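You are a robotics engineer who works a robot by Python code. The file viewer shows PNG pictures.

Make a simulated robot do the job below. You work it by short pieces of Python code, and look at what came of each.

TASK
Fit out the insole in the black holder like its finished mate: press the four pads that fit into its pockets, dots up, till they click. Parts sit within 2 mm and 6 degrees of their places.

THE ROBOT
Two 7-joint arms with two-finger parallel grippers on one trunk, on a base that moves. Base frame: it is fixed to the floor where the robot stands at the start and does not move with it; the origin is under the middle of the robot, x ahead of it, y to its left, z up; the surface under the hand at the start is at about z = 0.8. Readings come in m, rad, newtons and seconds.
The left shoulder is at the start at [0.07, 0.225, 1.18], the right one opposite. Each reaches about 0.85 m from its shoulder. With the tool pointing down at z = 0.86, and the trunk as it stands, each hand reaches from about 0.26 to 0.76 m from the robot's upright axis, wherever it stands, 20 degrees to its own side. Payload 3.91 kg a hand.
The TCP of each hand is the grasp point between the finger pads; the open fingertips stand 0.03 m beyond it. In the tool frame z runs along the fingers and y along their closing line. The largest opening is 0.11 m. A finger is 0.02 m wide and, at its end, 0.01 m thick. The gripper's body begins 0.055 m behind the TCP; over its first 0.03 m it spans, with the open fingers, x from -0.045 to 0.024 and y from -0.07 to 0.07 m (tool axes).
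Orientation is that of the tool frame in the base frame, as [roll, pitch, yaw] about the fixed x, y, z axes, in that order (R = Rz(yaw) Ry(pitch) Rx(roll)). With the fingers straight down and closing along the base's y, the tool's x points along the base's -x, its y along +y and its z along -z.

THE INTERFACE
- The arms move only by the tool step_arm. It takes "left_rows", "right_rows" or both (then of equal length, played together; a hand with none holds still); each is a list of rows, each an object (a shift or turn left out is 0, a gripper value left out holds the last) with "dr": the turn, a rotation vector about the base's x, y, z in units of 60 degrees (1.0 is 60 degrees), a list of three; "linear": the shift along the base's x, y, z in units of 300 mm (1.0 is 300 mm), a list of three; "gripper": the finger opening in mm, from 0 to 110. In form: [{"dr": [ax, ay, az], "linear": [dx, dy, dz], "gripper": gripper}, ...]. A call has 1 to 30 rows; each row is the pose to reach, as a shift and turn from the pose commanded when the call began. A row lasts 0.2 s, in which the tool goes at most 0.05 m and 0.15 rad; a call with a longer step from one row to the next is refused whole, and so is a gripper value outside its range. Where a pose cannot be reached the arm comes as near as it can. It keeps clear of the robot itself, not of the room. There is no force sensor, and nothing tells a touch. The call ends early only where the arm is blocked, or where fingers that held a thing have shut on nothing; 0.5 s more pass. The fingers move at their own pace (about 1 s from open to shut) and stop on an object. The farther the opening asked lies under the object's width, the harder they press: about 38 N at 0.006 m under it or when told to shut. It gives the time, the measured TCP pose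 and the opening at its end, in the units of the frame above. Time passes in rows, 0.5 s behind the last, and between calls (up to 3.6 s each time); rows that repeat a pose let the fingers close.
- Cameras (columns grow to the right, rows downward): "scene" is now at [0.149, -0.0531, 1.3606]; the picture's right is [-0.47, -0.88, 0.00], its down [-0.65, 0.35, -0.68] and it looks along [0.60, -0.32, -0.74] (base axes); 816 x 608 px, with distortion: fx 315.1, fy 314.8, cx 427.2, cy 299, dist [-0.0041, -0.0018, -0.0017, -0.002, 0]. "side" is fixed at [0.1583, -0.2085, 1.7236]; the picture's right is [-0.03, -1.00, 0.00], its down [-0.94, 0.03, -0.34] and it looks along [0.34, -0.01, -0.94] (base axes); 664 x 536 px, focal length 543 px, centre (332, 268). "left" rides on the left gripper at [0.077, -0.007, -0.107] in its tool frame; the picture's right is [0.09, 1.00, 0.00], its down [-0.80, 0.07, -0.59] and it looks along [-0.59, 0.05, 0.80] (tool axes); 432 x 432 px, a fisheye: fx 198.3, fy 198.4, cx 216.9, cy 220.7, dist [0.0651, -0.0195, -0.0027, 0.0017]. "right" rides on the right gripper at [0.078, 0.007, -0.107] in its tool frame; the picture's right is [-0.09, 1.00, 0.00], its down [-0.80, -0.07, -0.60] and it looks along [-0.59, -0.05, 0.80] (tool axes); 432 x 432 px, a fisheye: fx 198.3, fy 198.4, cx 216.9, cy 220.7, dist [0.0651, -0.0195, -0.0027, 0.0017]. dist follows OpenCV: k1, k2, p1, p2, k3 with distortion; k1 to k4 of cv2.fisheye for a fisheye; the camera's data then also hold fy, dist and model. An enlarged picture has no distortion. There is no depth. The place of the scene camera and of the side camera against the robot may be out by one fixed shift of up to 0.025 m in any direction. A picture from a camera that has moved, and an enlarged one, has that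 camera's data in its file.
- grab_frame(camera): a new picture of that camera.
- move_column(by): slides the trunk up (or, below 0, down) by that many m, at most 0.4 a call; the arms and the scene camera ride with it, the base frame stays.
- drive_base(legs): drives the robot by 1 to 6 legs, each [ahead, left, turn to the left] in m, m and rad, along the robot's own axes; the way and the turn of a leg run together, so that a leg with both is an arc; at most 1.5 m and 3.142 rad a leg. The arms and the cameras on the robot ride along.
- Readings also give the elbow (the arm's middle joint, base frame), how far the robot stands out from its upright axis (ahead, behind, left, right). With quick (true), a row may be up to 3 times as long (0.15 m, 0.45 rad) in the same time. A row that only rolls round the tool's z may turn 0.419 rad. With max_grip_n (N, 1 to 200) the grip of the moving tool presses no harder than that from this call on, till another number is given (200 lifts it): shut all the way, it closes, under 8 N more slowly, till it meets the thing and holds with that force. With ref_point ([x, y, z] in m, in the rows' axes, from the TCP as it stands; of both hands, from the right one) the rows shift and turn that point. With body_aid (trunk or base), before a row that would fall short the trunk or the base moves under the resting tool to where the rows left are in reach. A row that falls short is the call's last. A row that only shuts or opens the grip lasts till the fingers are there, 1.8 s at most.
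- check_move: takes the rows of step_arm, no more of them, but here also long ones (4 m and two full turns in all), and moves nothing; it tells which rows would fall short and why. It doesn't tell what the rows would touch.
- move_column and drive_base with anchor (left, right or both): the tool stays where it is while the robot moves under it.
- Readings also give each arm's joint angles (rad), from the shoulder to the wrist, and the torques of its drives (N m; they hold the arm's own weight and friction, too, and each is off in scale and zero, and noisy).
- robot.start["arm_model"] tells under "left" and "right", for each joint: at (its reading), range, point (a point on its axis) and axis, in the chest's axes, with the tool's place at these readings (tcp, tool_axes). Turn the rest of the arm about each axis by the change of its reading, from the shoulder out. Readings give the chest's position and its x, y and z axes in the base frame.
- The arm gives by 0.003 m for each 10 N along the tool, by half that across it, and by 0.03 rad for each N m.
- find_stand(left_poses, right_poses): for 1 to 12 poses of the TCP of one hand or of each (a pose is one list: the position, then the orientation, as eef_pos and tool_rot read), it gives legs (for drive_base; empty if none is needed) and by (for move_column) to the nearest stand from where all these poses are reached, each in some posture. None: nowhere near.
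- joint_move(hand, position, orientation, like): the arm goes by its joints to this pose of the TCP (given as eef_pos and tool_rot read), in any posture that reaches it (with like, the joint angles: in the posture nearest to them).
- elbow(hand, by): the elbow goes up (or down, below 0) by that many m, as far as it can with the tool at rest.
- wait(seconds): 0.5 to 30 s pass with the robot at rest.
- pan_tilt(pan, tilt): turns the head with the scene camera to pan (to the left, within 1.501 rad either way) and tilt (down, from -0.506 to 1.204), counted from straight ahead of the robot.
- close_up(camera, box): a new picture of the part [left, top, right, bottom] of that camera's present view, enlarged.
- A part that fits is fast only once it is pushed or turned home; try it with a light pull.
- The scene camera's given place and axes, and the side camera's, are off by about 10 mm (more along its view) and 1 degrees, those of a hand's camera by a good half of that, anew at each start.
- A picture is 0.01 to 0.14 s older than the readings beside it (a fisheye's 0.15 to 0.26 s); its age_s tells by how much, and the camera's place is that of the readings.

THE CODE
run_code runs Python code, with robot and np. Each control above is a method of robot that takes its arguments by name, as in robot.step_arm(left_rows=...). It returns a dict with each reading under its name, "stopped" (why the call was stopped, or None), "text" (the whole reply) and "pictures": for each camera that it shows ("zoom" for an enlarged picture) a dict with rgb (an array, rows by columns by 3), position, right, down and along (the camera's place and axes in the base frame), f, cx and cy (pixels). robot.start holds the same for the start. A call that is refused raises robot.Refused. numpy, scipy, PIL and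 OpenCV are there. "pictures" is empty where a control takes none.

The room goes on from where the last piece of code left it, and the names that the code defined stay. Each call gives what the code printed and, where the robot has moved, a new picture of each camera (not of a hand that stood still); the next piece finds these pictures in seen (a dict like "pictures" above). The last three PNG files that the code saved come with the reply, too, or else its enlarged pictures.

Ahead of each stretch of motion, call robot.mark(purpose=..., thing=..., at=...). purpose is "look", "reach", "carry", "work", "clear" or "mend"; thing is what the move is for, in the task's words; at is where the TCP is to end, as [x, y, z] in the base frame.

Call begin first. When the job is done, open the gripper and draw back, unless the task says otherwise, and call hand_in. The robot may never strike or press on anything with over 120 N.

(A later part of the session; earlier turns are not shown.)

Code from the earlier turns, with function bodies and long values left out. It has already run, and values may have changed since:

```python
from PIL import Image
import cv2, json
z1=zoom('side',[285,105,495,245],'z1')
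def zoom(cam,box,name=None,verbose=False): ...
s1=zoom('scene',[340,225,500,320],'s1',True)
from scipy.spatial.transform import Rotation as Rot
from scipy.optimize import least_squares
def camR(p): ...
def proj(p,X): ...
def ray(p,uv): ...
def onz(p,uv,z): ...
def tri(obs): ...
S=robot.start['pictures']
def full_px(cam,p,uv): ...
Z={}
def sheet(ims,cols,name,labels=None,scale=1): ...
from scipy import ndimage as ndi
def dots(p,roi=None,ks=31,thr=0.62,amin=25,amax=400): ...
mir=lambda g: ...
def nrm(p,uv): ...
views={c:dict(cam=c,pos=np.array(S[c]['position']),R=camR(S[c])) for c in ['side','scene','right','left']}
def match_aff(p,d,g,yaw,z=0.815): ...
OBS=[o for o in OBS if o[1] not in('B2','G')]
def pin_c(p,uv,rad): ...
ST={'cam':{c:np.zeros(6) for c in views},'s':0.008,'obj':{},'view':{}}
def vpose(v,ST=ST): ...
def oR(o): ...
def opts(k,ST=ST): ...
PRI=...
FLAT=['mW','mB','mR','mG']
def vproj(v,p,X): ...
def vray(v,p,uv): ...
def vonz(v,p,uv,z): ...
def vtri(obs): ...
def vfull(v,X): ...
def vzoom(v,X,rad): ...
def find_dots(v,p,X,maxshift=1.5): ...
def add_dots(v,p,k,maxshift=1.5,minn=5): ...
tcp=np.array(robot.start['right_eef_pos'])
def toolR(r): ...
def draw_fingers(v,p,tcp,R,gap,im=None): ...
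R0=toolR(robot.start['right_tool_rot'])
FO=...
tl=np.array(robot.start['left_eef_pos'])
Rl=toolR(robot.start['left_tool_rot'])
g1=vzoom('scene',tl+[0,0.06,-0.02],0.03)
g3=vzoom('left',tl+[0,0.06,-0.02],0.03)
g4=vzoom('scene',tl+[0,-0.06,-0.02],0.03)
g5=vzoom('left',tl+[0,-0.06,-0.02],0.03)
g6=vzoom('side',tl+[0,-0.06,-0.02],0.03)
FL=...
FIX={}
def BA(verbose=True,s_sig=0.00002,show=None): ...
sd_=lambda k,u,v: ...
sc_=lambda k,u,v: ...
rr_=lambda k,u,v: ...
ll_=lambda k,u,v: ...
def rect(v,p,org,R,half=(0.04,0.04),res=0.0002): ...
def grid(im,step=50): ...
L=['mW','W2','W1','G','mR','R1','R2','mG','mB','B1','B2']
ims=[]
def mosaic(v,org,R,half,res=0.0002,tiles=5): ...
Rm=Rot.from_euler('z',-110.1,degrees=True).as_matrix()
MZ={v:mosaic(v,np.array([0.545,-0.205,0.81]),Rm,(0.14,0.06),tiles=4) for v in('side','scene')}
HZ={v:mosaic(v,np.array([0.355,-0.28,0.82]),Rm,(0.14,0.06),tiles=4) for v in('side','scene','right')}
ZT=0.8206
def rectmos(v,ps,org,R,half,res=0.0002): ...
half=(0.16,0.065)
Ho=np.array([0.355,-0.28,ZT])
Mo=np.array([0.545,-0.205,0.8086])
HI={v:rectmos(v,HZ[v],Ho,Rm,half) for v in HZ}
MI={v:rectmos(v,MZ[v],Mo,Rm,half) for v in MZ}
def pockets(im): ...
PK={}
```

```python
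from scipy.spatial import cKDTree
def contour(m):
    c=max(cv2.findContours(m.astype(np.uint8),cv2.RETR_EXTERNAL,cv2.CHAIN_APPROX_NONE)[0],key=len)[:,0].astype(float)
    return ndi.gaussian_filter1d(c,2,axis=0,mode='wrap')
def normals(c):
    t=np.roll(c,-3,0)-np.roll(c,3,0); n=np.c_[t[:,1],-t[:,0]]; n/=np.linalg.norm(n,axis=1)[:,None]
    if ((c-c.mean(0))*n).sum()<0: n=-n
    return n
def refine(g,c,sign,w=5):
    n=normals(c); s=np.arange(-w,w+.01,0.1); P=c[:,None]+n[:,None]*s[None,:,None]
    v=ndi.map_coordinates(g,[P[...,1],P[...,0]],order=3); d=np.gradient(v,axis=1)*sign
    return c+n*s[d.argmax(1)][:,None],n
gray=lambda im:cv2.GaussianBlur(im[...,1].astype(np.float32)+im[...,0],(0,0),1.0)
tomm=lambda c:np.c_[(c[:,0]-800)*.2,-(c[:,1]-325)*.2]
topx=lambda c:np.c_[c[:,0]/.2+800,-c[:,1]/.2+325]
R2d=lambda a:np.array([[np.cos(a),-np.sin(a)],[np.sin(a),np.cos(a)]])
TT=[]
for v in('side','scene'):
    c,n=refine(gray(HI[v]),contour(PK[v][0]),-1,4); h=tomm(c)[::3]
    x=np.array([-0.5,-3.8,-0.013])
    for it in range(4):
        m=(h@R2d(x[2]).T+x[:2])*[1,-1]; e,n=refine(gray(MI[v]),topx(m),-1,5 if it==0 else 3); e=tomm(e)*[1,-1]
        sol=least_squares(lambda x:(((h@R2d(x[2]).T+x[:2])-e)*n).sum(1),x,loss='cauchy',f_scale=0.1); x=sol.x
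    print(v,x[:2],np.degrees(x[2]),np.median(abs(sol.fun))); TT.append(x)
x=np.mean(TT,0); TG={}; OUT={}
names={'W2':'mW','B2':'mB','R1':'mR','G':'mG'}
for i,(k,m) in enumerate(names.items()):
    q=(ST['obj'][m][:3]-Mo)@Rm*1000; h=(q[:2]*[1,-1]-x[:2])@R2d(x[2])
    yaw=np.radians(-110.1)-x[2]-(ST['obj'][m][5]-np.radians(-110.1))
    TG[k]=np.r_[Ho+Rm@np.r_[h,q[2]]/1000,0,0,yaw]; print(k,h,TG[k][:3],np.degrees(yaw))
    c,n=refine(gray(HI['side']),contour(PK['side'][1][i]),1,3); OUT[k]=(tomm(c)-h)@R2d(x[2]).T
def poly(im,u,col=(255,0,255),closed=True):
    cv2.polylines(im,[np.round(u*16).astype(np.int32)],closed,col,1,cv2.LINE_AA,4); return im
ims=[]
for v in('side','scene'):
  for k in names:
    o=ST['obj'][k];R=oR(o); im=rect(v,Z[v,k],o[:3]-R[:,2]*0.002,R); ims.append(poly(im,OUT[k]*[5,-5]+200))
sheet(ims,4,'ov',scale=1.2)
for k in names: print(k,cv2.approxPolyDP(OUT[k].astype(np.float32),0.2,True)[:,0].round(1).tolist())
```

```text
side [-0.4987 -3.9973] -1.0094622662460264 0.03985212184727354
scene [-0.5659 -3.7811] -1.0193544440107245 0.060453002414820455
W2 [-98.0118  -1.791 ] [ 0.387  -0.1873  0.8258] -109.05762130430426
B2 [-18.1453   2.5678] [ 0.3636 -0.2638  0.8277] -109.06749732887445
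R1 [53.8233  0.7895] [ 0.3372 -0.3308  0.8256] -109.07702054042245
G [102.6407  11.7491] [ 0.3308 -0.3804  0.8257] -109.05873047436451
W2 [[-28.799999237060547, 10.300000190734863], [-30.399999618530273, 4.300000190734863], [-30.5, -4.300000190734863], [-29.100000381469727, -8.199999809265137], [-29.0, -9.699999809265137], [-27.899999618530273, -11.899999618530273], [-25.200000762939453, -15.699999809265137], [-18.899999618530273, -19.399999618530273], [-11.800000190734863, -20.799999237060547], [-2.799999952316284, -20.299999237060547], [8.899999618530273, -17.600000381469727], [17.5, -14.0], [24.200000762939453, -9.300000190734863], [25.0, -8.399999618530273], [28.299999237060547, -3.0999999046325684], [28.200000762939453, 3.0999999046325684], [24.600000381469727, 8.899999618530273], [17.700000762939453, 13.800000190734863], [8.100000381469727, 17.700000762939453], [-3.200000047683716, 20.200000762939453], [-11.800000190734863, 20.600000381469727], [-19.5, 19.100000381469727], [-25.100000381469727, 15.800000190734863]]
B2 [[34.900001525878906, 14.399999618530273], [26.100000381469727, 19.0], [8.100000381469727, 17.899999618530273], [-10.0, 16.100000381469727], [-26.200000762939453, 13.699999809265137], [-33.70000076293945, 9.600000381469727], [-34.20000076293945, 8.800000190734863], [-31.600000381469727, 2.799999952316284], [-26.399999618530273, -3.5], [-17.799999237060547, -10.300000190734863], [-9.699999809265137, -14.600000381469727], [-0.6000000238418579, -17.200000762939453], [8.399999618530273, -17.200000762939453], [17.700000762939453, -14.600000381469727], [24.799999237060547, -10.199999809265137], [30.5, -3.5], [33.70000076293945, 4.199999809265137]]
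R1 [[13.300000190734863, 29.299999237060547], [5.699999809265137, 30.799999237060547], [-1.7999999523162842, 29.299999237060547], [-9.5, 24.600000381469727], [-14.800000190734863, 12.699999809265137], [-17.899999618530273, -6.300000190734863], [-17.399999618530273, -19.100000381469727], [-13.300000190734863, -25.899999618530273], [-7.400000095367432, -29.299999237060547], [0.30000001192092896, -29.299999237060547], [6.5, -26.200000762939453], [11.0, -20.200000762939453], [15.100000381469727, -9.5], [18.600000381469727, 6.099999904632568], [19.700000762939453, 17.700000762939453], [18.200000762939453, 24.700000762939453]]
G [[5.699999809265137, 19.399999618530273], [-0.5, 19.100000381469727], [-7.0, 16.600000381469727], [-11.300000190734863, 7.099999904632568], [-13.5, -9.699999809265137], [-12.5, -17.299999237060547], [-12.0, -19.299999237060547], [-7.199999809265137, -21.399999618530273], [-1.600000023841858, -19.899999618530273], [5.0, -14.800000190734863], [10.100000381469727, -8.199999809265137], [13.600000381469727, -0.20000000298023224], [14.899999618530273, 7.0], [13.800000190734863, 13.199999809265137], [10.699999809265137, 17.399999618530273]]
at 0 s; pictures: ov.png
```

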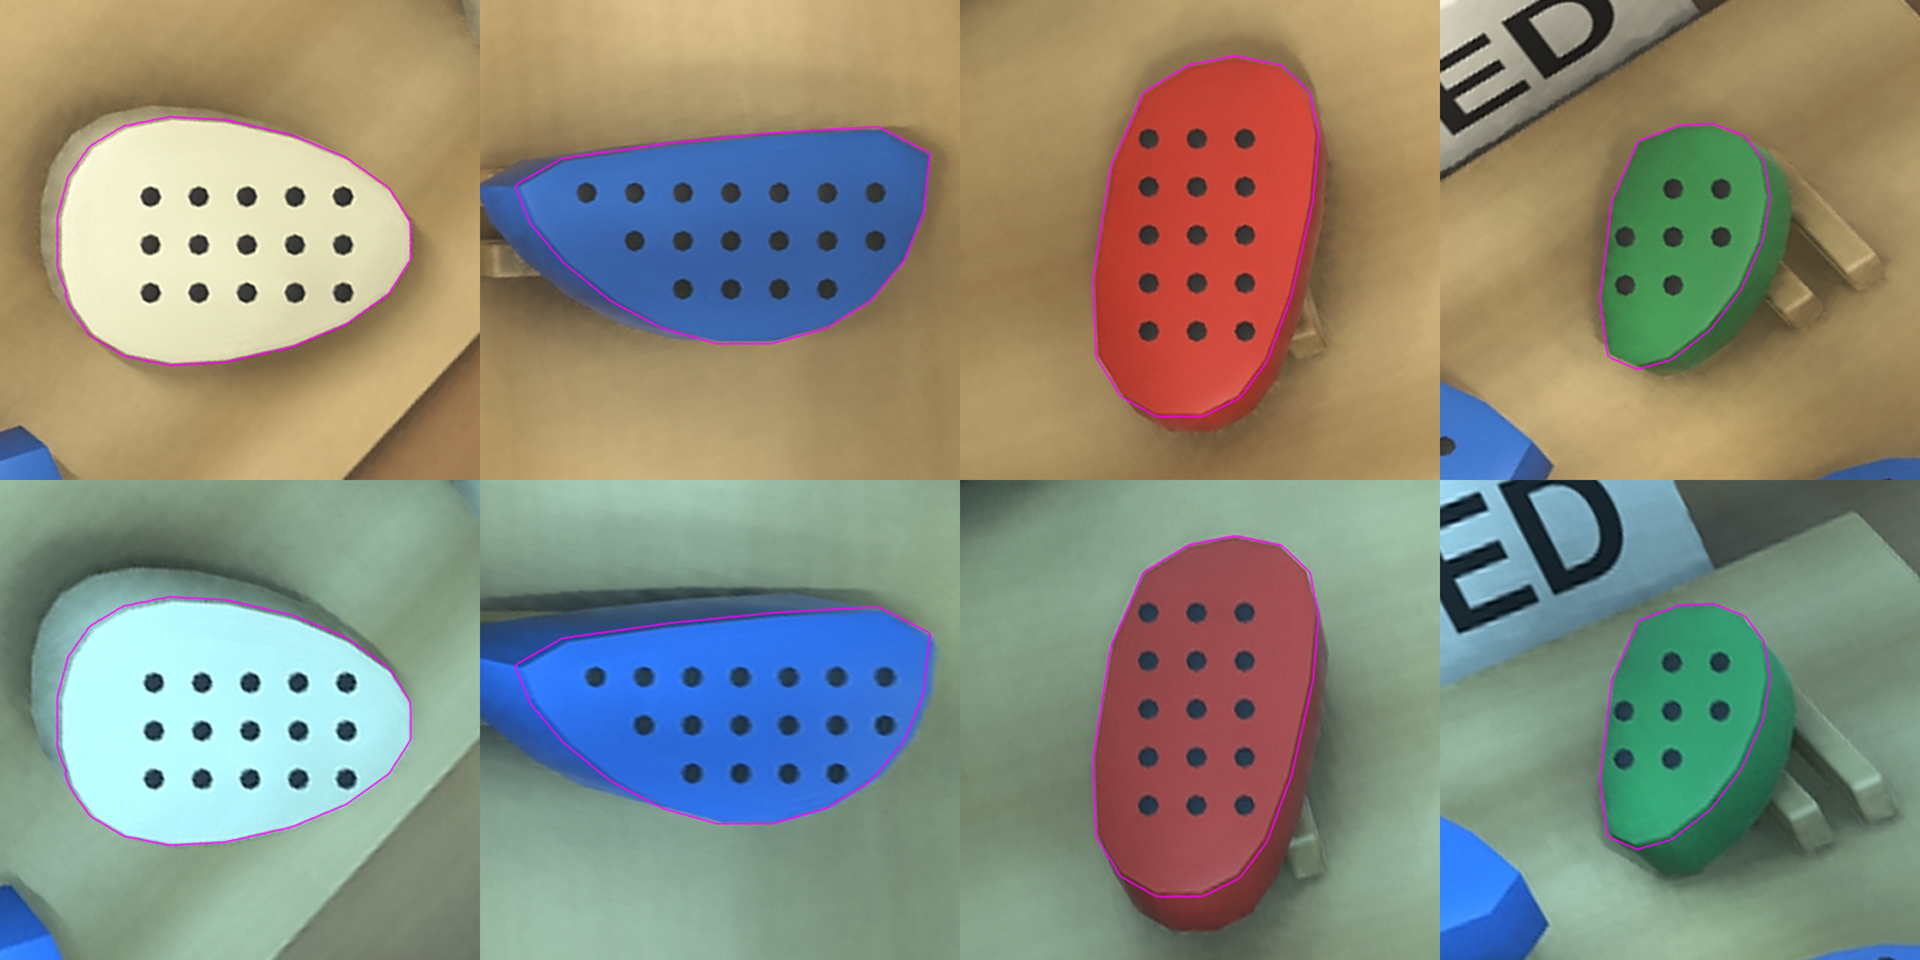

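```python
a1=zoom('side',[200,10,360,190],'a1'); a2=zoom('scene',[260,170,400,320],'a2')
def Rt(psi): return Rot.from_euler('z',psi,degrees=True).as_matrix()@np.diag([-1.,1,-1])
def eul(R): return Rot.from_matrix(R).as_euler('xyz')
for k,psis in(('W2',(24.6,114.6,204.6)),('B2',(-17.5,162.5)),('R1',(-45,135)),('G',(-70,110))):
    o=ST['obj'][k]; T=Rot.from_rotvec([o[3],o[4],0]).as_matrix()
    for psi in psis:
        R=T@Rt(psi); p=o[:3]-R[:,2]*0.024; R2=Rt(psi+np.degrees(TG[k][5]-o[5])); p2=TG[k][:3]+[0,0,0.024]
        r=robot.find_stand(right_poses=[list(map(float,np.r_[p,eul(R)])),list(map(float,np.r_[p2,eul(R2)]))])
        print(k,psi,r['text'])
```

```text
W2 24.6 legs: [[0.075, -0.075, 0.0], [0.0, 0.0, 0.262]]
by: 0.0
W2 114.6 legs: [[0.075, -0.075, 0.0], [0.0, 0.0, 0.262]]
by: 0.0
W2 204.6 legs: [[0.075, -0.075, 0.0], [0.0, 0.0, 0.262]]
by: 0.0
B2 -17.5 legs: [[0.075, -0.15, 0.0]]
by: -0.1
B2 162.5 legs: [[0.075, -0.15, 0.0]]
by: -0.1
R1 -45 legs: [[0.15, 0.075, 0.0]]
by: 0.0
R1 135 legs: [[0.15, 0.075, 0.0]]
by: 0.0
G -70 legs: [[0.15, 0.075, 0.0], [0.0, 0.0, 0.262]]
by: 0.0
G 110 legs: [[0.15, 0.075, 0.0], [0.0, 0.0, 0.262]]
by: 0.0
at 0 s; pictures: scene, side, a1.png, a2.png
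```

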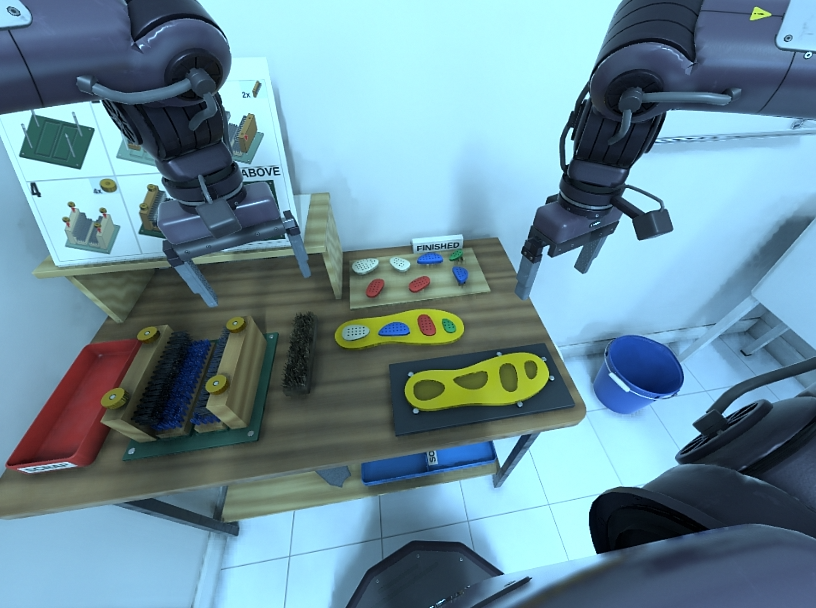

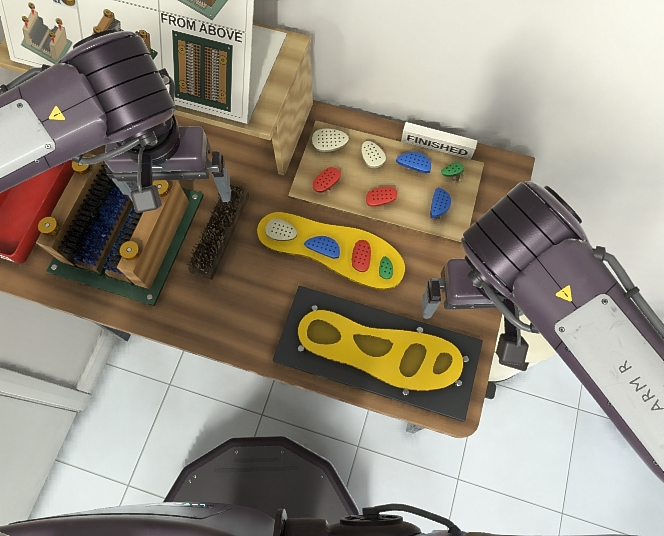

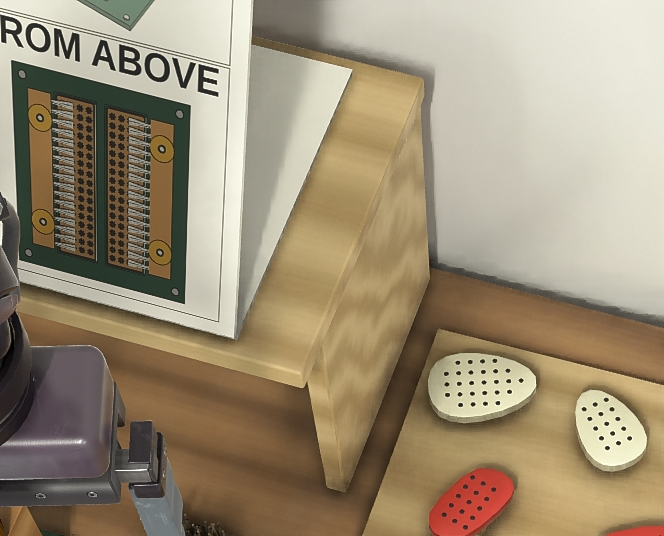

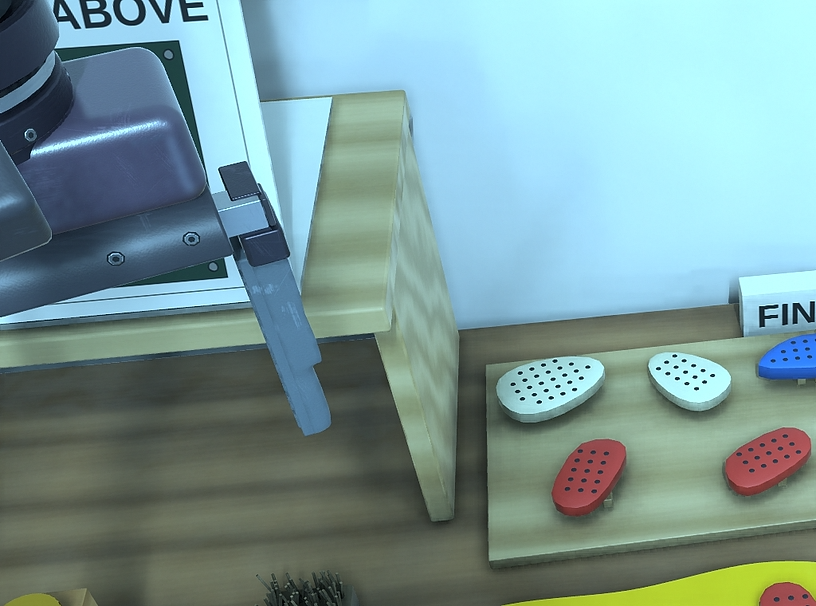

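```python
print('shelf front top',vtri([('side',a1,(303,370)),('scene',a2,(385,304))]))
print('shelf back top',vtri([('side',a1,(423,77)),('scene',a2,(404,90))]))
print('shelf foot',vtri([('side',a1,(345,492)),('scene',a2,(454,519))]))
print('wall',vonz('side',S['side'],[(313,100),(535,156)],0.8006))
print('table edge',vonz('side',S['side'],[(0,288),(200,354),(465,434),(495,360)],0.8006))
print('base',vonz('side',S['side'],[(232,438),(289,437),(345,480),(180,478)],0.25))
print('leg',vonz('scene',S['scene'],[(496,487),(236,533)],0.0))
a3=zoom('scene',[200,400,600,608],'a3')
AM=robot.start['arm_model']['right']
AT=np.array(AM['at']);PT=np.array(AM['point']);AX=np.array(AM['axis']);AX/=np.linalg.norm(AX,axis=1)[:,None];RG=np.array(AM['range'])
def rod(a,t):
    K=np.array([[0,-a[2],a[1]],[a[2],0,-a[0]],[-a[1],a[0],0]]); return np.eye(3)+np.sin(t)*K+(1-np.cos(t))*K@K
def fk(q,full=False):
    R=np.eye(3);t=np.zeros(3);ps=[];ax=[]
    for i in range(7):
        ps.append(R@PT[i]+t);ax.append(R@AX[i]); Ri=rod(AX[i],q[i]-AT[i]); t=t+R@(PT[i]-Ri@PT[i]); R=R@Ri
    p=R@AM['tcp']+t; Rr=R@np.array(AM['tool_axes']).T
    return (p,Rr,np.array(ps),np.array(ax)) if full else (p,Rr)
CH=np.array(robot.start['chest position'])
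def ik(p,R,q0,stand=(0,0,0,0),w=0.002,marg=0.03):
    Rc=Rot.from_euler('z',stand[2]).as_matrix(); pc=Rc.T@(p-CH-[stand[0],stand[1],stand[3]]); Rr=Rc.T@R
    def f(q):
        a,b=fk(q); return np.r_[a-pc,0.3*Rot.from_matrix(b@Rr.T).as_rotvec(),w*(q-q0)]
    def J(q):
        a,b,ps,ax=fk(q,True); return np.vstack([np.cross(ax,a-ps).T,0.3*ax.T,w*np.eye(7)])
    s=least_squares(f,np.clip(q0,RG[:,0]+marg+1e-3,RG[:,1]-marg-1e-3),J,bounds=(RG[:,0]+marg,RG[:,1]-marg))
    return s.x,np.linalg.norm(s.fun[:6])
print(fk(np.zeros(7),True))
def grasp_pose(k,psi):
    o=ST['obj'][k]; T=Rot.from_rotvec([o[3],o[4],0]).as_matrix(); R=T@Rt(psi)
    return (o[:3]-R[:,2]*0.024,R),(TG[k][:3]+[0,0,0.024],Rt(psi+np.degrees(TG[k][5]-o[5])))
for stand in((0,0,0,0),(0,0,0,-0.1),(0.05,-0.02,0,0),(0.08,-0.03,0,-0.05)):
  print(stand)
  for k,psi in(('W2',114.6),('B2',162.5),('R1',-45),('G',-70)):
    for p,R in grasp_pose(k,psi):
        q,e=min([ik(p,R,np.array([0.8,0.8,0,1.2,0,0,q7]),stand) for q7 in(-2,0,2)],key=lambda a:round(a[1],3)); print(k,q.round(2),round(e,4))
```

```text
shelf front top (array([ 0.6714, -0.1102,  0.9842]), array([0.0078, 0.0078]))
shelf back top (array([ 0.8686, -0.177 ,  0.9825]), array([0.1069, 0.1069]))
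shelf foot (array([ 0.7038, -0.1176,  0.7997]), array([0.4826, 0.4826]))
wall [[ 0.8752 -0.1758  0.8006]
 [ 0.7311 -0.6054  0.8006]]
table edge [[ 0.4896  0.3864  0.8006]
 [ 0.3611  0.0249  0.8006]
 [ 0.2184 -0.41    0.8006]
 [ 0.3364 -0.4744  0.8006]]
base [[ 0.2545  0.0619  0.25  ]
 [ 0.2527 -0.0851  0.25  ]
 [ 0.1453 -0.2256  0.25  ]
 [ 0.1619  0.1894  0.25  ]]
leg [[ 0.2764 -0.4272  0.    ]
 [ 0.5906  0.4531  0.    ]]
(array([ 0.0685, -0.2243, -0.8491]), array([[-1.    , -0.0002,  0.0035],
       [-0.0002,  1.    , -0.0018],
       [-0.0035, -0.0018, -1.    ]]), array([[ 0.0657, -0.1528,  0.0007],
       [ 0.0657, -0.2228,  0.0009],
       [ 0.066 , -0.2229, -0.089 ],
       [ 0.0867, -0.2233, -0.299 ],
       [ 0.0676, -0.2238, -0.5841],
       [ 0.068 , -0.224 , -0.6591],
       [ 0.0681, -0.2241, -0.7141]]), array([[ 0.    , -1.    ,  0.0019],
       [-1.    , -0.    , -0.0036],
       [ 0.0036, -0.0018, -1.    ],
       [ 0.0001, -1.    ,  0.0018],
       [-1.    , -0.0001, -0.0035],
       [ 0.0002, -1.    ,  0.0018],
       [ 0.0035, -0.0018, -1.    ]]))
(0, 0, 0, 0)
W2 [ 1.29  0.09  0.03  0.12 -0.   -1.38 -2.09] 0.018
W2 [ 1.38  0.93 -1.6   2.03 -1.44 -0.16  2.97] 0.0149
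B2 [ 1.07  0.31  0.27  0.44 -0.54 -1.78 -2.69] 0.0
B2 [ 1.39  1.18 -1.61  2.15 -1.44 -0.16  1.22] 0.0001
R1 [ 1.26 -0.16  0.17  0.19  1.04 -1.33 -0.14] 0.0001
R1 [ 1.02  1.43 -1.24  2.18 -1.44 -0.18  2.8 ] 0.0003
G [ 1.27  0.23 -0.26  0.12  0.01 -1.41  1.06] 0.0161
G [ 0.29  1.55 -0.52  2.12 -1.38 -0.14  2.58] 0.0
(0, 0, 0, -0.1)
W2 [ 1.44  0.09  0.01  0.13 -0.   -1.55 -2.09] 0.0065
W2 [ 1.89  0.95 -1.84  2.1  -1.44  0.2   2.97] 0.0348
B2 [ 1.43  0.41  0.27  0.06 -1.01 -1.85 -2.23] 0.0001
B2 [ 2.15  1.15 -2.1   2.26 -1.44  0.19  1.33] 0.0001
R1 [ 1.48 -0.17  0.08  0.06  1.27 -1.48 -0.32] 0.0001
R1 [-0.2   2.06  0.11  2.32 -1.16  0.27  2.96] 0.0001
G [ 1.41  0.24 -0.29  0.13  0.06 -1.57  0.97] 0.0031
G [ 0.13  1.8  -0.13  2.23 -1.44  0.18  2.68] 0.0001
(0.05, -0.02, 0, 0)
W2 [ 0.95  0.06  0.05  0.72 -0.05 -1.67 -2.02] 0.0
W2 [-0.3   0.07 -0.21  2.33  0.01 -1.98  0.54] 0.0185
B2 [ 1.58  0.42 -2.26  0.5  -1.44  0.69 -1.22] 0.0004
B2 [ 1.38  1.21 -1.64  2.33 -1.44 -0.21  1.37] 0.0002
R1 [ 0.97 -0.09 -0.39  0.66  1.44 -1.84 -0.35] 0.0002
R1 [ 0.47  1.49 -0.73  2.36 -1.44 -0.23  2.9 ] 0.0002
G [ 1.22  0.11 -0.09  0.16  1.03 -1.35  0.14] 0.0001
G [ 0.23  1.76 -0.62  2.33 -1.16 -0.12  2.69] 0.0
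(0.08, -0.03, 0, -0.05)
W2 [ 0.84  0.04  0.03  1.04  0.01 -1.89 -2.06] 0.0
W2 [-0.39  0.11 -0.26  2.48  0.   -1.98  0.61] 0.046
B2 [ 1.8   0.64 -2.23  0.97 -1.44  0.56 -1.02] 0.0001
B2 [ 1.81  1.21 -1.91  2.48 -1.44 -0.02  1.52] 0.0088
R1 [ 0.65 -0.07 -0.09  1.34  0.01 -1.98  0.89] 0.0075
R1 [ 0.04  1.64 -0.18  2.48 -1.44 -0.03  2.97] 0.0176
G [ 0.81  0.36 -0.28  1.05  0.4  -1.93  0.77] 0.0
G [ 1.19  1.79 -1.31  2.48 -1.44 -0.03  2.73] 0.0031
at 0 s; pictures: a3.png
```

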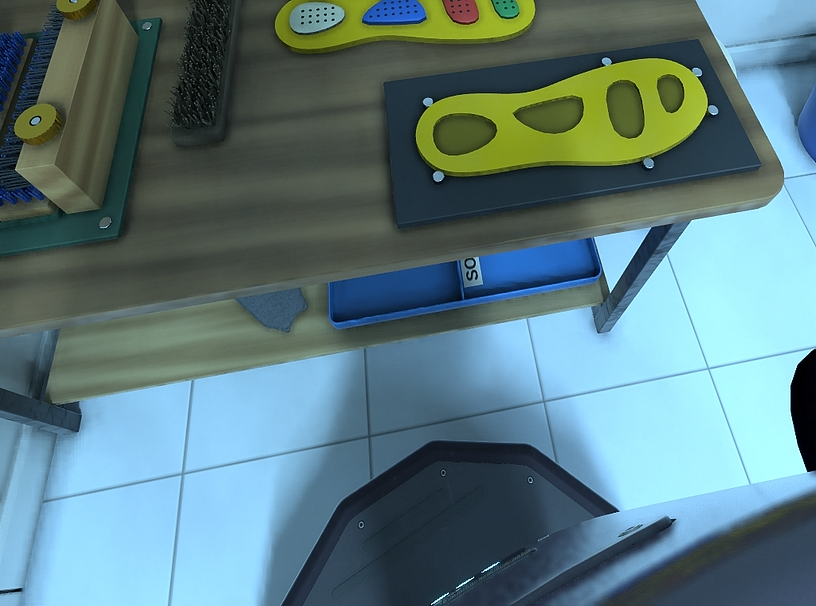

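```python
from scipy.optimize import minimize
import time
def margin(p,R,stand,q0s=([1.0,1.2,-1.2,2.0,-1.3,-0.2,0],[1.0,0.4,-0.6,0.8,-0.3,-1.5,0])):
    Rc=Rot.from_euler('z',stand[2]).as_matrix(); pc=Rc.T@(p-CH-[stand[0],stand[1],stand[3]]); Rr=Rc.T@R
    def ce(x):
        a,b=fk(np.r_[x[:6],0]); return np.r_[(a-pc)*3,Rr[:,:2].T@b[:,2]]
    def cj(x):
        a,b,ps,ax=fk(np.r_[x[:6],0],True); J=np.vstack([3*np.cross(ax,a-ps).T,Rr[:,:2].T@np.cross(ax,b[:,2]).T]); J[:,6]=0; return J
    A=np.vstack([np.c_[np.eye(6),-np.ones(6)],np.c_[-np.eye(6),-np.ones(6)]]); b=np.r_[-RG[:6,0],RG[:6,1]]
    best=(-9,None)
    for q0 in q0s:
        s=minimize(lambda x:-x[6],np.array(q0,float),jac=lambda x:-np.eye(7)[6],constraints=[{'type':'eq','fun':ce,'jac':cj},{'type':'ineq','fun':lambda x:A@x+b,'jac':lambda x:A}],method='SLSQP',options={'maxiter':40})
        if np.abs(ce(s.x)).max()<1e-4 and s.x[6]>best[0]: best=(s.x[6],s.x[:6])
    return best
KP=(('W2',114.6),('B2',162.5),('R1',-45),('G',-70))
t0=time.time()
for stand in [(dx,dy,0,dz) for dx in(0.02,0.04,0.06) for dy in(-0.05,0,0.05,0.1) for dz in(-0.08,-0.04,0,0.04)]:
    m=[margin(*grasp_pose(k,psi)[0],stand,q0s=([1.0,0.4,-0.6,0.8,-0.3,-1.5,0],))[0] for k,psi in KP]+[margin(*grasp_pose(k,psi)[1],stand,q0s=([1.0,1.2,-1.2,2.0,-1.3,-0.2,0],))[0] for k,psi in KP]
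    print(stand,np.round(m,2))
print(time.time()-t0)
```

```text
(0.02, -0.05, 0, -0.08) [ 0.35 -0.12  0.09  0.31  0.29  0.17  0.1  -0.08]
(0.02, -0.05, 0, -0.04) [ 0.4  -0.04  0.17  0.36  0.32  0.2   0.14  0.03]
(0.02, -0.05, 0, 0) [0.19 0.06 0.38 0.41 0.38 0.26 0.2  0.16]
(0.02, -0.05, 0, 0.04) [-9.    0.31  0.41 -9.    0.4   0.33  0.27  0.28]
(0.02, 0, 0, -0.08) [ 0.35 -0.07  0.08  0.34  0.25  0.17 -0.05  0.21]
(0.02, 0, 0, -0.04) [0.35 0.01 0.16 0.39 0.29 0.21 0.05 0.25]
(0.02, 0, 0, 0) [-9.    0.25  0.36 -9.    0.34  0.27  0.17  0.3 ]
(0.02, 0, 0, 0.04) [-9.    0.33  0.47 -9.    0.38  0.34  0.29  0.37]
(0.02, 0.05, 0, -0.08) [ 0.31 -0.01  0.08  0.18  0.24  0.07  0.23  0.31]
(0.02, 0.05, 0, -0.04) [-9.    0.21  0.16 -9.    0.28  0.14  0.27  0.35]
(0.02, 0.05, 0, 0) [-9.    0.28  0.36 -9.    0.32  0.22  0.32  0.4 ]
(0.02, 0.05, 0, 0.04) [-9.    0.34  0.5  -9.    0.36  0.31  0.25  0.46]
(0.02, 0.1, 0, -0.08) [-9.    0.2   0.09 -9.    0.16 -0.06  0.33  0.43]
(0.02, 0.1, 0, -0.04) [-9.    0.25  0.17 -9.    0.22  0.05  0.37  0.46]
(0.02, 0.1, 0, 0) [-9.   -9.    0.39 -9.    0.28  0.16  0.42  0.51]
(0.02, 0.1, 0, 0.04) [-9.   -9.    0.5  -9.    0.34  0.28  0.48  0.57]
(0.04, -0.05, 0, -0.08) [ 0.33 -0.17  0.03  0.12  0.22  0.1   0.03  0.07]
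(0.04, -0.05, 0, -0.04) [ 0.39 -0.09  0.12  0.35  0.26  0.14  0.08  0.11]
(0.04, -0.05, 0, 0) [0.44 0.   0.21 0.41 0.31 0.2  0.14 0.11]
(0.04, -0.05, 0, 0.04) [0.43 0.1  0.38 0.46 0.38 0.27 0.22 0.25]
(0.04, 0, 0, -0.08) [ 0.33 -0.13  0.02  0.32  0.19  0.11  0.09  0.15]
(0.04, 0, 0, -0.04) [ 0.39 -0.05  0.11  0.38  0.22  0.15  0.13  0.19]
(0.04, 0, 0, 0) [0.44 0.04 0.2  0.43 0.28 0.21 0.13 0.25]
(0.04, 0, 0, 0.04) [0.39 0.3  0.38 0.4  0.35 0.28 0.27 0.32]
(0.04, 0.05, 0, -0.08) [ 0.34 -0.08  0.02  0.35  0.18  0.02  0.17  0.26]
(0.04, 0.05, 0, -0.04) [0.39 0.01 0.11 0.4  0.22 0.1  0.21 0.3 ]
(0.04, 0.05, 0, 0) [0.44 0.25 0.2  0.35 0.27 0.2  0.27 0.35]
(0.04, 0.05, 0, 0.04) [ 0.2   0.33  0.38 -9.    0.34  0.3   0.34  0.42]
(0.04, 0.1, 0, -0.08) [0.35 0.15 0.03 0.27 0.14 0.22 0.28 0.39]
(0.04, 0.1, 0, -0.04) [ 0.4   0.22  0.12 -9.    0.19  0.25  0.32  0.42]
(0.04, 0.1, 0, 0) [ 0.17  0.29  0.21 -9.    0.26  0.12  0.37  0.47]
(0.04, 0.1, 0, 0.04) [-9.    0.32  0.41 -9.    0.33  0.26  0.43  0.53]
(0.06, -0.05, 0, -0.08) [ 0.12 -0.22 -0.01  0.06  0.16  0.03 -0.04  0.01]
(0.06, -0.05, 0, -0.04) [ 0.33 -0.13  0.07  0.14  0.2   0.07  0.01  0.05]
(0.06, -0.05, 0, 0) [ 0.44 -0.04  0.16  0.36  0.25  0.14  0.08  0.12]
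(0.06, -0.05, 0, 0.04) [0.49 0.06 0.3  0.46 0.33 0.21 0.17 0.19]
(0.06, 0, 0, -0.08) [ 0.13 -0.18 -0.02  0.11  0.12  0.04  0.03  0.1 ]
(0.06, 0, 0, -0.04) [ 0.36 -0.1   0.06  0.34  0.16  0.08  0.07  0.14]
(0.06, 0, 0, 0) [ 0.44 -0.01  0.15  0.43  0.22  0.15  0.14  0.2 ]
(0.06, 0, 0, 0.04) [0.49 0.09 0.25 0.48 0.29 0.22 0.22 0.28]
(0.06, 0.05, 0, -0.08) [ 0.31 -0.13 -0.03  0.34  0.11 -0.04  0.12  0.21]
(0.06, 0.05, 0, -0.04) [ 0.38 -0.05  0.06  0.4   0.15  0.05  0.16  0.25]
(0.06, 0.05, 0, 0) [0.44 0.04 0.15 0.45 0.21 0.17 0.22 0.3 ]
(0.06, 0.05, 0, 0.04) [0.49 0.3  0.25 0.49 0.29 0.26 0.29 0.37]
(0.06, 0.1, 0, -0.08) [ 0.33 -0.06 -0.02  0.37  0.11  0.16  0.23  0.34]
(0.06, 0.1, 0, -0.04) [0.39 0.03 0.07 0.42 0.17 0.2  0.27 0.38]
(0.06, 0.1, 0, 0) [0.44 0.26 0.16 0.38 0.23 0.25 0.32 0.43]
(0.06, 0.1, 0, 0.04) [ 0.43  0.33  0.26 -9.    0.31  0.24  0.39  0.49]
4.458780288696289
at 0 s; pictures: none, as the robot has not moved
```

```python
for stand in [(dx,dy,0,dz) for dx in(0.06,0.075,0.09) for dy in(-0.03,0,0.03) for dz in(0.06,0.08,0.1,0.12)]:
    m=[margin(*grasp_pose(k,psi)[0],stand,q0s=([1.0,0.4,-0.6,0.8,-0.3,-1.5,0],))[0] for k,psi in KP]+[margin(*grasp_pose(k,psi)[1],stand,q0s=([1.0,1.2,-1.2,2.0,-1.3,-0.2,0],))[0] for k,psi in KP]
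    print(stand,np.round(m,2))
def mkrows(p0,R0,poses):
    rows=[];prev=np.zeros(3)
    for w in poses:
        rv=Rot.from_matrix(w[1]@R0.T).as_rotvec(); n=np.linalg.norm(rv)
        if n>1e-6:
            alt=rv*(1-2*np.pi/n)
            if np.linalg.norm(alt-prev)<np.linalg.norm(rv-prev): rv=alt
        prev=rv; r={'linear':[float(a) for a in (w[0]-p0)/0.3],'dr':[float(a) for a in rv/(np.pi/3)]}
        if len(w)>2 and w[2] is not None: r['gripper']=float(w[2])
        rows.append(r)
    return rows
def vcheck(poses,stand):
    off=np.array([stand[0],stand[1],stand[3]])
    return robot.check_move(right_rows=mkrows(tcp,R0,[(p-off,R) for p,R in poses]))
up=lambda w,h:(w[0]+[0,0,h],w[1])
st=(0.07,0,0,0.08)
for k,psi in(('W2',114.6),('W2',24.6),('W2',204.6),('B2',162.5),('B2',-17.5),('R1',-45),('R1',135),('G',-70),('G',110)):
    a,b=grasp_pose(k,psi)
    mid=((tcp+[0.07,0,0.08]+up(a,0.06)[0])/2,Rt(psi/2))
    r=vcheck([mid,up(a,0.06),a,up(a,0.06),up(b,0.05),b],st); print(k,psi,r['text'])
```

```text
(0.06, -0.03, 0, 0.06) [0.51 0.12 0.37 0.49 0.35 0.26 0.23 0.27]
(0.06, -0.03, 0, 0.08) [0.49 0.17 0.42 0.51 0.39 0.31 0.28 0.31]
(0.06, -0.03, 0, 0.1) [0.42 0.36 0.45 0.47 0.43 0.35 0.33 0.37]
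(0.06, -0.03, 0, 0.12) [0.22 0.44 0.48 0.3  0.45 0.41 0.38 0.42]
(0.06, 0, 0, 0.06) [0.51 0.14 0.36 0.5  0.33 0.27 0.26 0.32]
(0.06, 0, 0, 0.08) [0.5  0.33 0.44 0.49 0.38 0.31 0.31 0.36]
(0.06, 0, 0, 0.1) [0.38 0.41 0.48 0.35 0.42 0.36 0.36 0.4 ]
(0.06, 0, 0, 0.12) [-9.    0.44  0.51 -9.    0.45  0.41  0.41  0.46]
(0.06, 0.03, 0, 0.06) [0.51 0.33 0.36 0.48 0.33 0.29 0.3  0.37]
(0.06, 0.03, 0, 0.08) [0.45 0.38 0.44 0.36 0.37 0.33 0.34 0.42]
(0.06, 0.03, 0, 0.1) [ 0.3   0.41  0.51 -9.    0.42  0.38  0.4   0.46]
(0.06, 0.03, 0, 0.12) [-9.    0.44  0.54 -9.    0.46  0.43  0.45  0.5 ]
(0.075, -0.03, 0, 0.06) [0.53 0.09 0.27 0.5  0.31 0.22 0.19 0.23]
(0.075, -0.03, 0, 0.08) [0.53 0.14 0.39 0.52 0.36 0.27 0.24 0.27]
(0.075, -0.03, 0, 0.1) [0.51 0.2  0.43 0.54 0.4  0.32 0.3  0.32]
(0.075, -0.03, 0, 0.12) [0.48 0.36 0.46 0.55 0.44 0.37 0.35 0.39]
(0.075, 0, 0, 0.06) [0.52 0.11 0.27 0.51 0.29 0.23 0.22 0.29]
(0.075, 0, 0, 0.08) [0.54 0.16 0.38 0.53 0.34 0.28 0.27 0.33]
(0.075, 0, 0, 0.1) [0.53 0.33 0.45 0.54 0.39 0.33 0.33 0.37]
(0.075, 0, 0, 0.12) [0.49 0.42 0.49 0.46 0.44 0.38 0.38 0.41]
(0.075, 0.03, 0, 0.06) [0.52 0.14 0.27 0.52 0.29 0.25 0.26 0.34]
(0.075, 0.03, 0, 0.08) [0.54 0.31 0.37 0.53 0.33 0.29 0.31 0.38]
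(0.075, 0.03, 0, 0.1) [0.54 0.41 0.46 0.47 0.38 0.34 0.35 0.42]
(0.075, 0.03, 0, 0.12) [0.43 0.44 0.51 0.3  0.43 0.4  0.42 0.47]
(0.09, -0.03, 0, 0.06) [0.48 0.06 0.25 0.43 0.27 0.18 0.16 0.2 ]
(0.09, -0.03, 0, 0.08) [0.55 0.11 0.32 0.51 0.32 0.23 0.21 0.24]
(0.09, -0.03, 0, 0.1) [0.55 0.17 0.4  0.56 0.37 0.28 0.26 0.29]
(0.09, -0.03, 0, 0.12) [0.54 0.22 0.44 0.57 0.42 0.34 0.32 0.34]
(0.09, 0, 0, 0.06) [0.49 0.08 0.24 0.49 0.25 0.19 0.18 0.26]
(0.09, 0, 0, 0.08) [0.56 0.13 0.3  0.55 0.3  0.24 0.23 0.29]
(0.09, 0, 0, 0.1) [0.57 0.19 0.4  0.56 0.35 0.29 0.3  0.34]
(0.09, 0, 0, 0.12) [0.56 0.34 0.46 0.57 0.4  0.35 0.35 0.38]
(0.09, 0.03, 0, 0.06) [0.52 0.1  0.24 0.53 0.25 0.21 0.23 0.31]
(0.09, 0.03, 0, 0.08) [0.56 0.16 0.29 0.55 0.29 0.26 0.27 0.35]
(0.09, 0.03, 0, 0.1) [0.57 0.31 0.4  0.56 0.34 0.31 0.32 0.39]
(0.09, 0.03, 0, 0.12) [0.57 0.41 0.48 0.54 0.4  0.36 0.37 0.44]
W2 114.6 right hand would fall short: row 2, 3, 4, 5, 6 (row 2: joint 1, 2 at its end (1 is at the shoulder); short by 0.11 m and 0.559 rad; another posture of the arm reaches the last pose; with body_aid the robot looks for a place from which the rows are in reach)
W2 24.6 right hand would fall short: row 2, 3, 4, 5, 6 (row 2: joint 1, 2 at its end (1 is at the shoulder); short by 0.112 m and 0.122 rad; another posture of the arm reaches the last pose; with body_aid the robot looks for a place from which the rows are in reach)
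W2 204.6 right hand would fall short: row 2, 3, 4, 5, 6 (row 2: joint 1, 2 at its end (1 is at the shoulder); short by 0.108 m and 0.96 rad; another posture of the arm reaches the last pose; with body_aid the robot looks for a place from which the rows are in reach)
B2 162.5 right hand would fall short: row 2, 3, 4, 5 (row 2: joint 1, 2 at its end (1 is at the shoulder); short by 0.029 m and 0.262 rad; another posture of the arm reaches the last pose; with body_aid the robot looks for a place from which the rows are in reach)
B2 -17.5 right hand would fall short: row 2, 3, 4, 5, 6 (row 2: joint 1, 2 at its end (1 is at the shoulder); short by 0.029 m and 0.052 rad; another posture of the arm reaches the last pose; with body_aid the robot looks for a place from which the rows are in reach)
R1 -45 right hand would fall short: row 2, 3, 4, 5 (row 2: joint 1, 2, 7 at its end (1 is at the shoulder); short by 0.108 m and 0.227 rad; another posture of the arm reaches the last pose; with body_aid the robot looks for a place from which the rows are in reach)
R1 135 right hand would fall short: row 2, 3, 4, 5 (row 2: joint 1, 2 at its end (1 is at the shoulder); short by 0.098 m and 0.576 rad; another posture of the arm reaches the last pose; with body_aid the robot looks for a place from which the rows are in reach)
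G -70 right hand would fall short: row 2, 3, 4, 5 (row 2: joint 1, 7 at its end (1 is at the shoulder); short by 0.088 m and 0.349 rad; another posture of the arm reaches the last pose; with body_aid the robot looks for a place from which the rows are in reach)
G 110 right hand would fall short: row 2, 3, 4, 5 (row 2: joint 1, 2 at its end (1 is at the shoulder); short by 0.09 m and 0.506 rad; another posture of the arm reaches the last pose; with body_aid the robot looks for a place from which the rows are in reach)
at 0 s; pictures: scene, side
```

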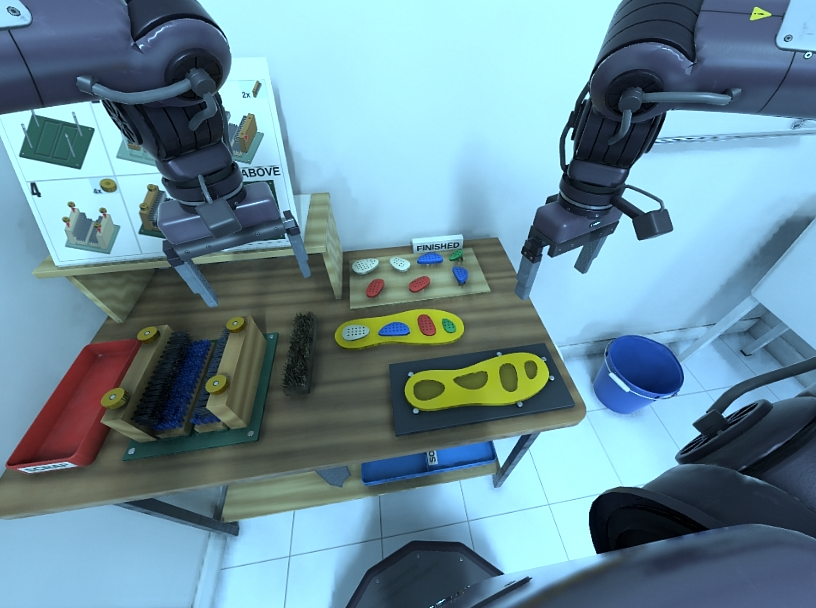

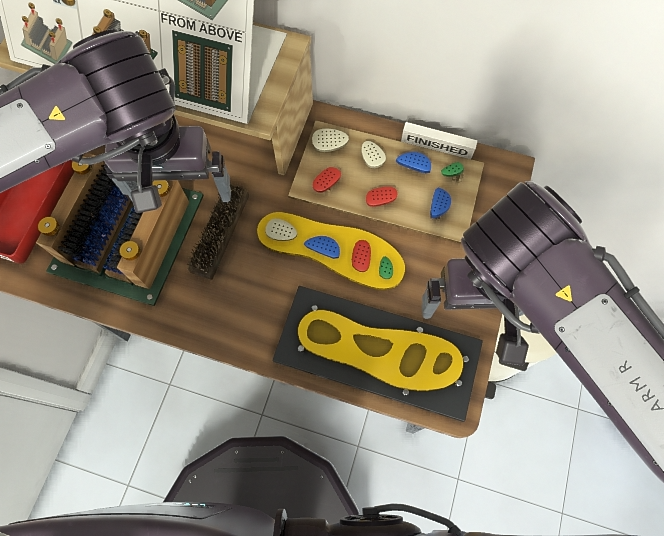

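```python
for st in((0.08,0,0,0.11),(0.07,0,0,0.08)):
  print(st)
  for k,psi in(('W2',114.6),('W2',24.6),('W2',204.6),('B2',162.5),('B2',-17.5),('R1',-45),('R1',135),('G',-70),('G',110)):
    a,b=grasp_pose(k,psi)
    mid=(np.array([0.47,-0.37,0.97]),Rt(psi/2))
    r=vcheck([mid,up(a,0.06),a,up(a,0.04),up(b,0.04),b],st); print(k,psi,r['text'])
Image.fromarray(a3['rgb'][::4,::4]).save('x.png')
```

```text
(0.08, 0, 0, 0.11)
W2 114.6 right hand would fall short: row 2, 3, 4, 5, 6 (row 2: joint 1, 2 at its end (1 is at the shoulder); short by 0.12 m and 0.419 rad; another posture of the arm reaches the last pose; with body_aid the robot looks for a place from which the rows are in reach)
W2 24.6 right hand would fall short: row 2, 3, 4, 5, 6 (row 2: joint 1, 2 at its end (1 is at the shoulder); short by 0.12 m and 0.087 rad; another posture of the arm reaches the last pose; with body_aid the robot looks for a place from which the rows are in reach)
W2 204.6 right hand would fall short: row 2, 3, 4, 5, 6 (row 2: joint 1, 2 at its end (1 is at the shoulder); short by 0.12 m and 0.75 rad; another posture of the arm reaches the last pose; with body_aid the robot looks for a place from which the rows are in reach)
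B2 162.5 right hand would fall short: row 2, 3, 4, 5 (row 2: joint 1, 2 at its end (1 is at the shoulder); short by 0.037 m and 0.279 rad; another posture of the arm reaches the last pose; with body_aid the robot looks for a place from which the rows are in reach)
B2 -17.5 right hand would fall short: row 2, 3, 4, 5, 6 (row 2: joint 1, 2 at its end (1 is at the shoulder); short by 0.038 m and 0.052 rad; another posture of the arm reaches the last pose; with body_aid the robot looks for a place from which the rows are in reach)
R1 -45 right hand would fall short: row 2, 3, 4, 5 (row 2: joint 1, 7 at its end (1 is at the shoulder); short by 0.154 m and 0.209 rad; another posture of the arm reaches the last pose; with body_aid the robot looks for a place from which the rows are in reach)
R1 135 right hand would fall short: row 2, 3, 4, 5 (row 2: joint 1, 2 at its end (1 is at the shoulder); short by 0.113 m and 0.471 rad; another posture of the arm reaches the last pose; with body_aid the robot looks for a place from which the rows are in reach)
G -70 right hand would fall short: row 2, 3, 4, 5 (row 2: joint 1, 7 at its end (1 is at the shoulder); short by 0.161 m and 0.471 rad; another posture of the arm reaches the last pose; with body_aid the robot looks for a place from which the rows are in reach)
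G 110 right hand would fall short: row 2, 3, 4, 5 (row 2: joint 1, 2 at its end (1 is at the shoulder); short by 0.105 m and 0.436 rad; another posture of the arm reaches the last pose; with body_aid the robot looks for a place from which the rows are in reach)
(0.07, 0, 0, 0.08)
W2 114.6 right hand would fall short: row 2, 3, 4, 5, 6 (row 2: joint 1, 2 at its end (1 is at the shoulder); short by 0.11 m and 0.384 rad; another posture of the arm reaches the last pose; with body_aid the robot looks for a place from which the rows are in reach)
W2 24.6 right hand would fall short: row 2, 3, 4, 5, 6 (row 2: joint 1, 2 at its end (1 is at the shoulder); short by 0.11 m and 0.087 rad; another posture of the arm reaches the last pose; with body_aid the robot looks for a place from which the rows are in reach)
W2 204.6 right hand would fall short: row 2, 3, 4, 5, 6 (row 2: joint 1, 2 at its end (1 is at the shoulder); short by 0.11 m and 0.681 rad; another posture of the arm reaches the last pose; with body_aid the robot looks for a place from which the rows are in reach)
B2 162.5 right hand would fall short: row 2, 3, 4, 5 (row 2: joint 1, 2 at its end (1 is at the shoulder); short by 0.03 m and 0.227 rad; another posture of the arm reaches the last pose; with body_aid the robot looks for a place from which the rows are in reach)
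B2 -17.5 right hand would fall short: row 2, 3, 4, 5, 6 (row 2: joint 1, 2 at its end (1 is at the shoulder); short by 0.03 m and 0.052 rad; another posture of the arm reaches the last pose; with body_aid the robot looks for a place from which the rows are in reach)
R1 -45 right hand would fall short: row 2, 3, 4, 5 (row 2: joint 1, 7 at its end (1 is at the shoulder); short by 0.14 m and 0.209 rad; another posture of the arm reaches the last pose; with body_aid the robot looks for a place from which the rows are in reach)
R1 135 right hand would fall short: row 2, 3, 4, 5 (row 2: joint 1, 2 at its end (1 is at the shoulder); short by 0.102 m and 0.436 rad; another posture of the arm reaches the last pose; with body_aid the robot looks for a place from which the rows are in reach)
G -70 right hand would fall short: row 2, 3, 4, 5 (row 2: joint 1, 7 at its end (1 is at the shoulder); short by 0.144 m and 0.419 rad; another posture of the arm reaches the last pose; with body_aid the robot looks for a place from which the rows are in reach)
G 110 right hand would fall short: row 2, 3, 4, 5 (row 2: joint 1, 2 at its end (1 is at the shoulder); short by 0.096 m and 0.401 rad; another posture of the arm reaches the last pose; with body_aid the robot looks for a place from which the rows are in reach)
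at 0 s; pictures: scene, side, x.png
```

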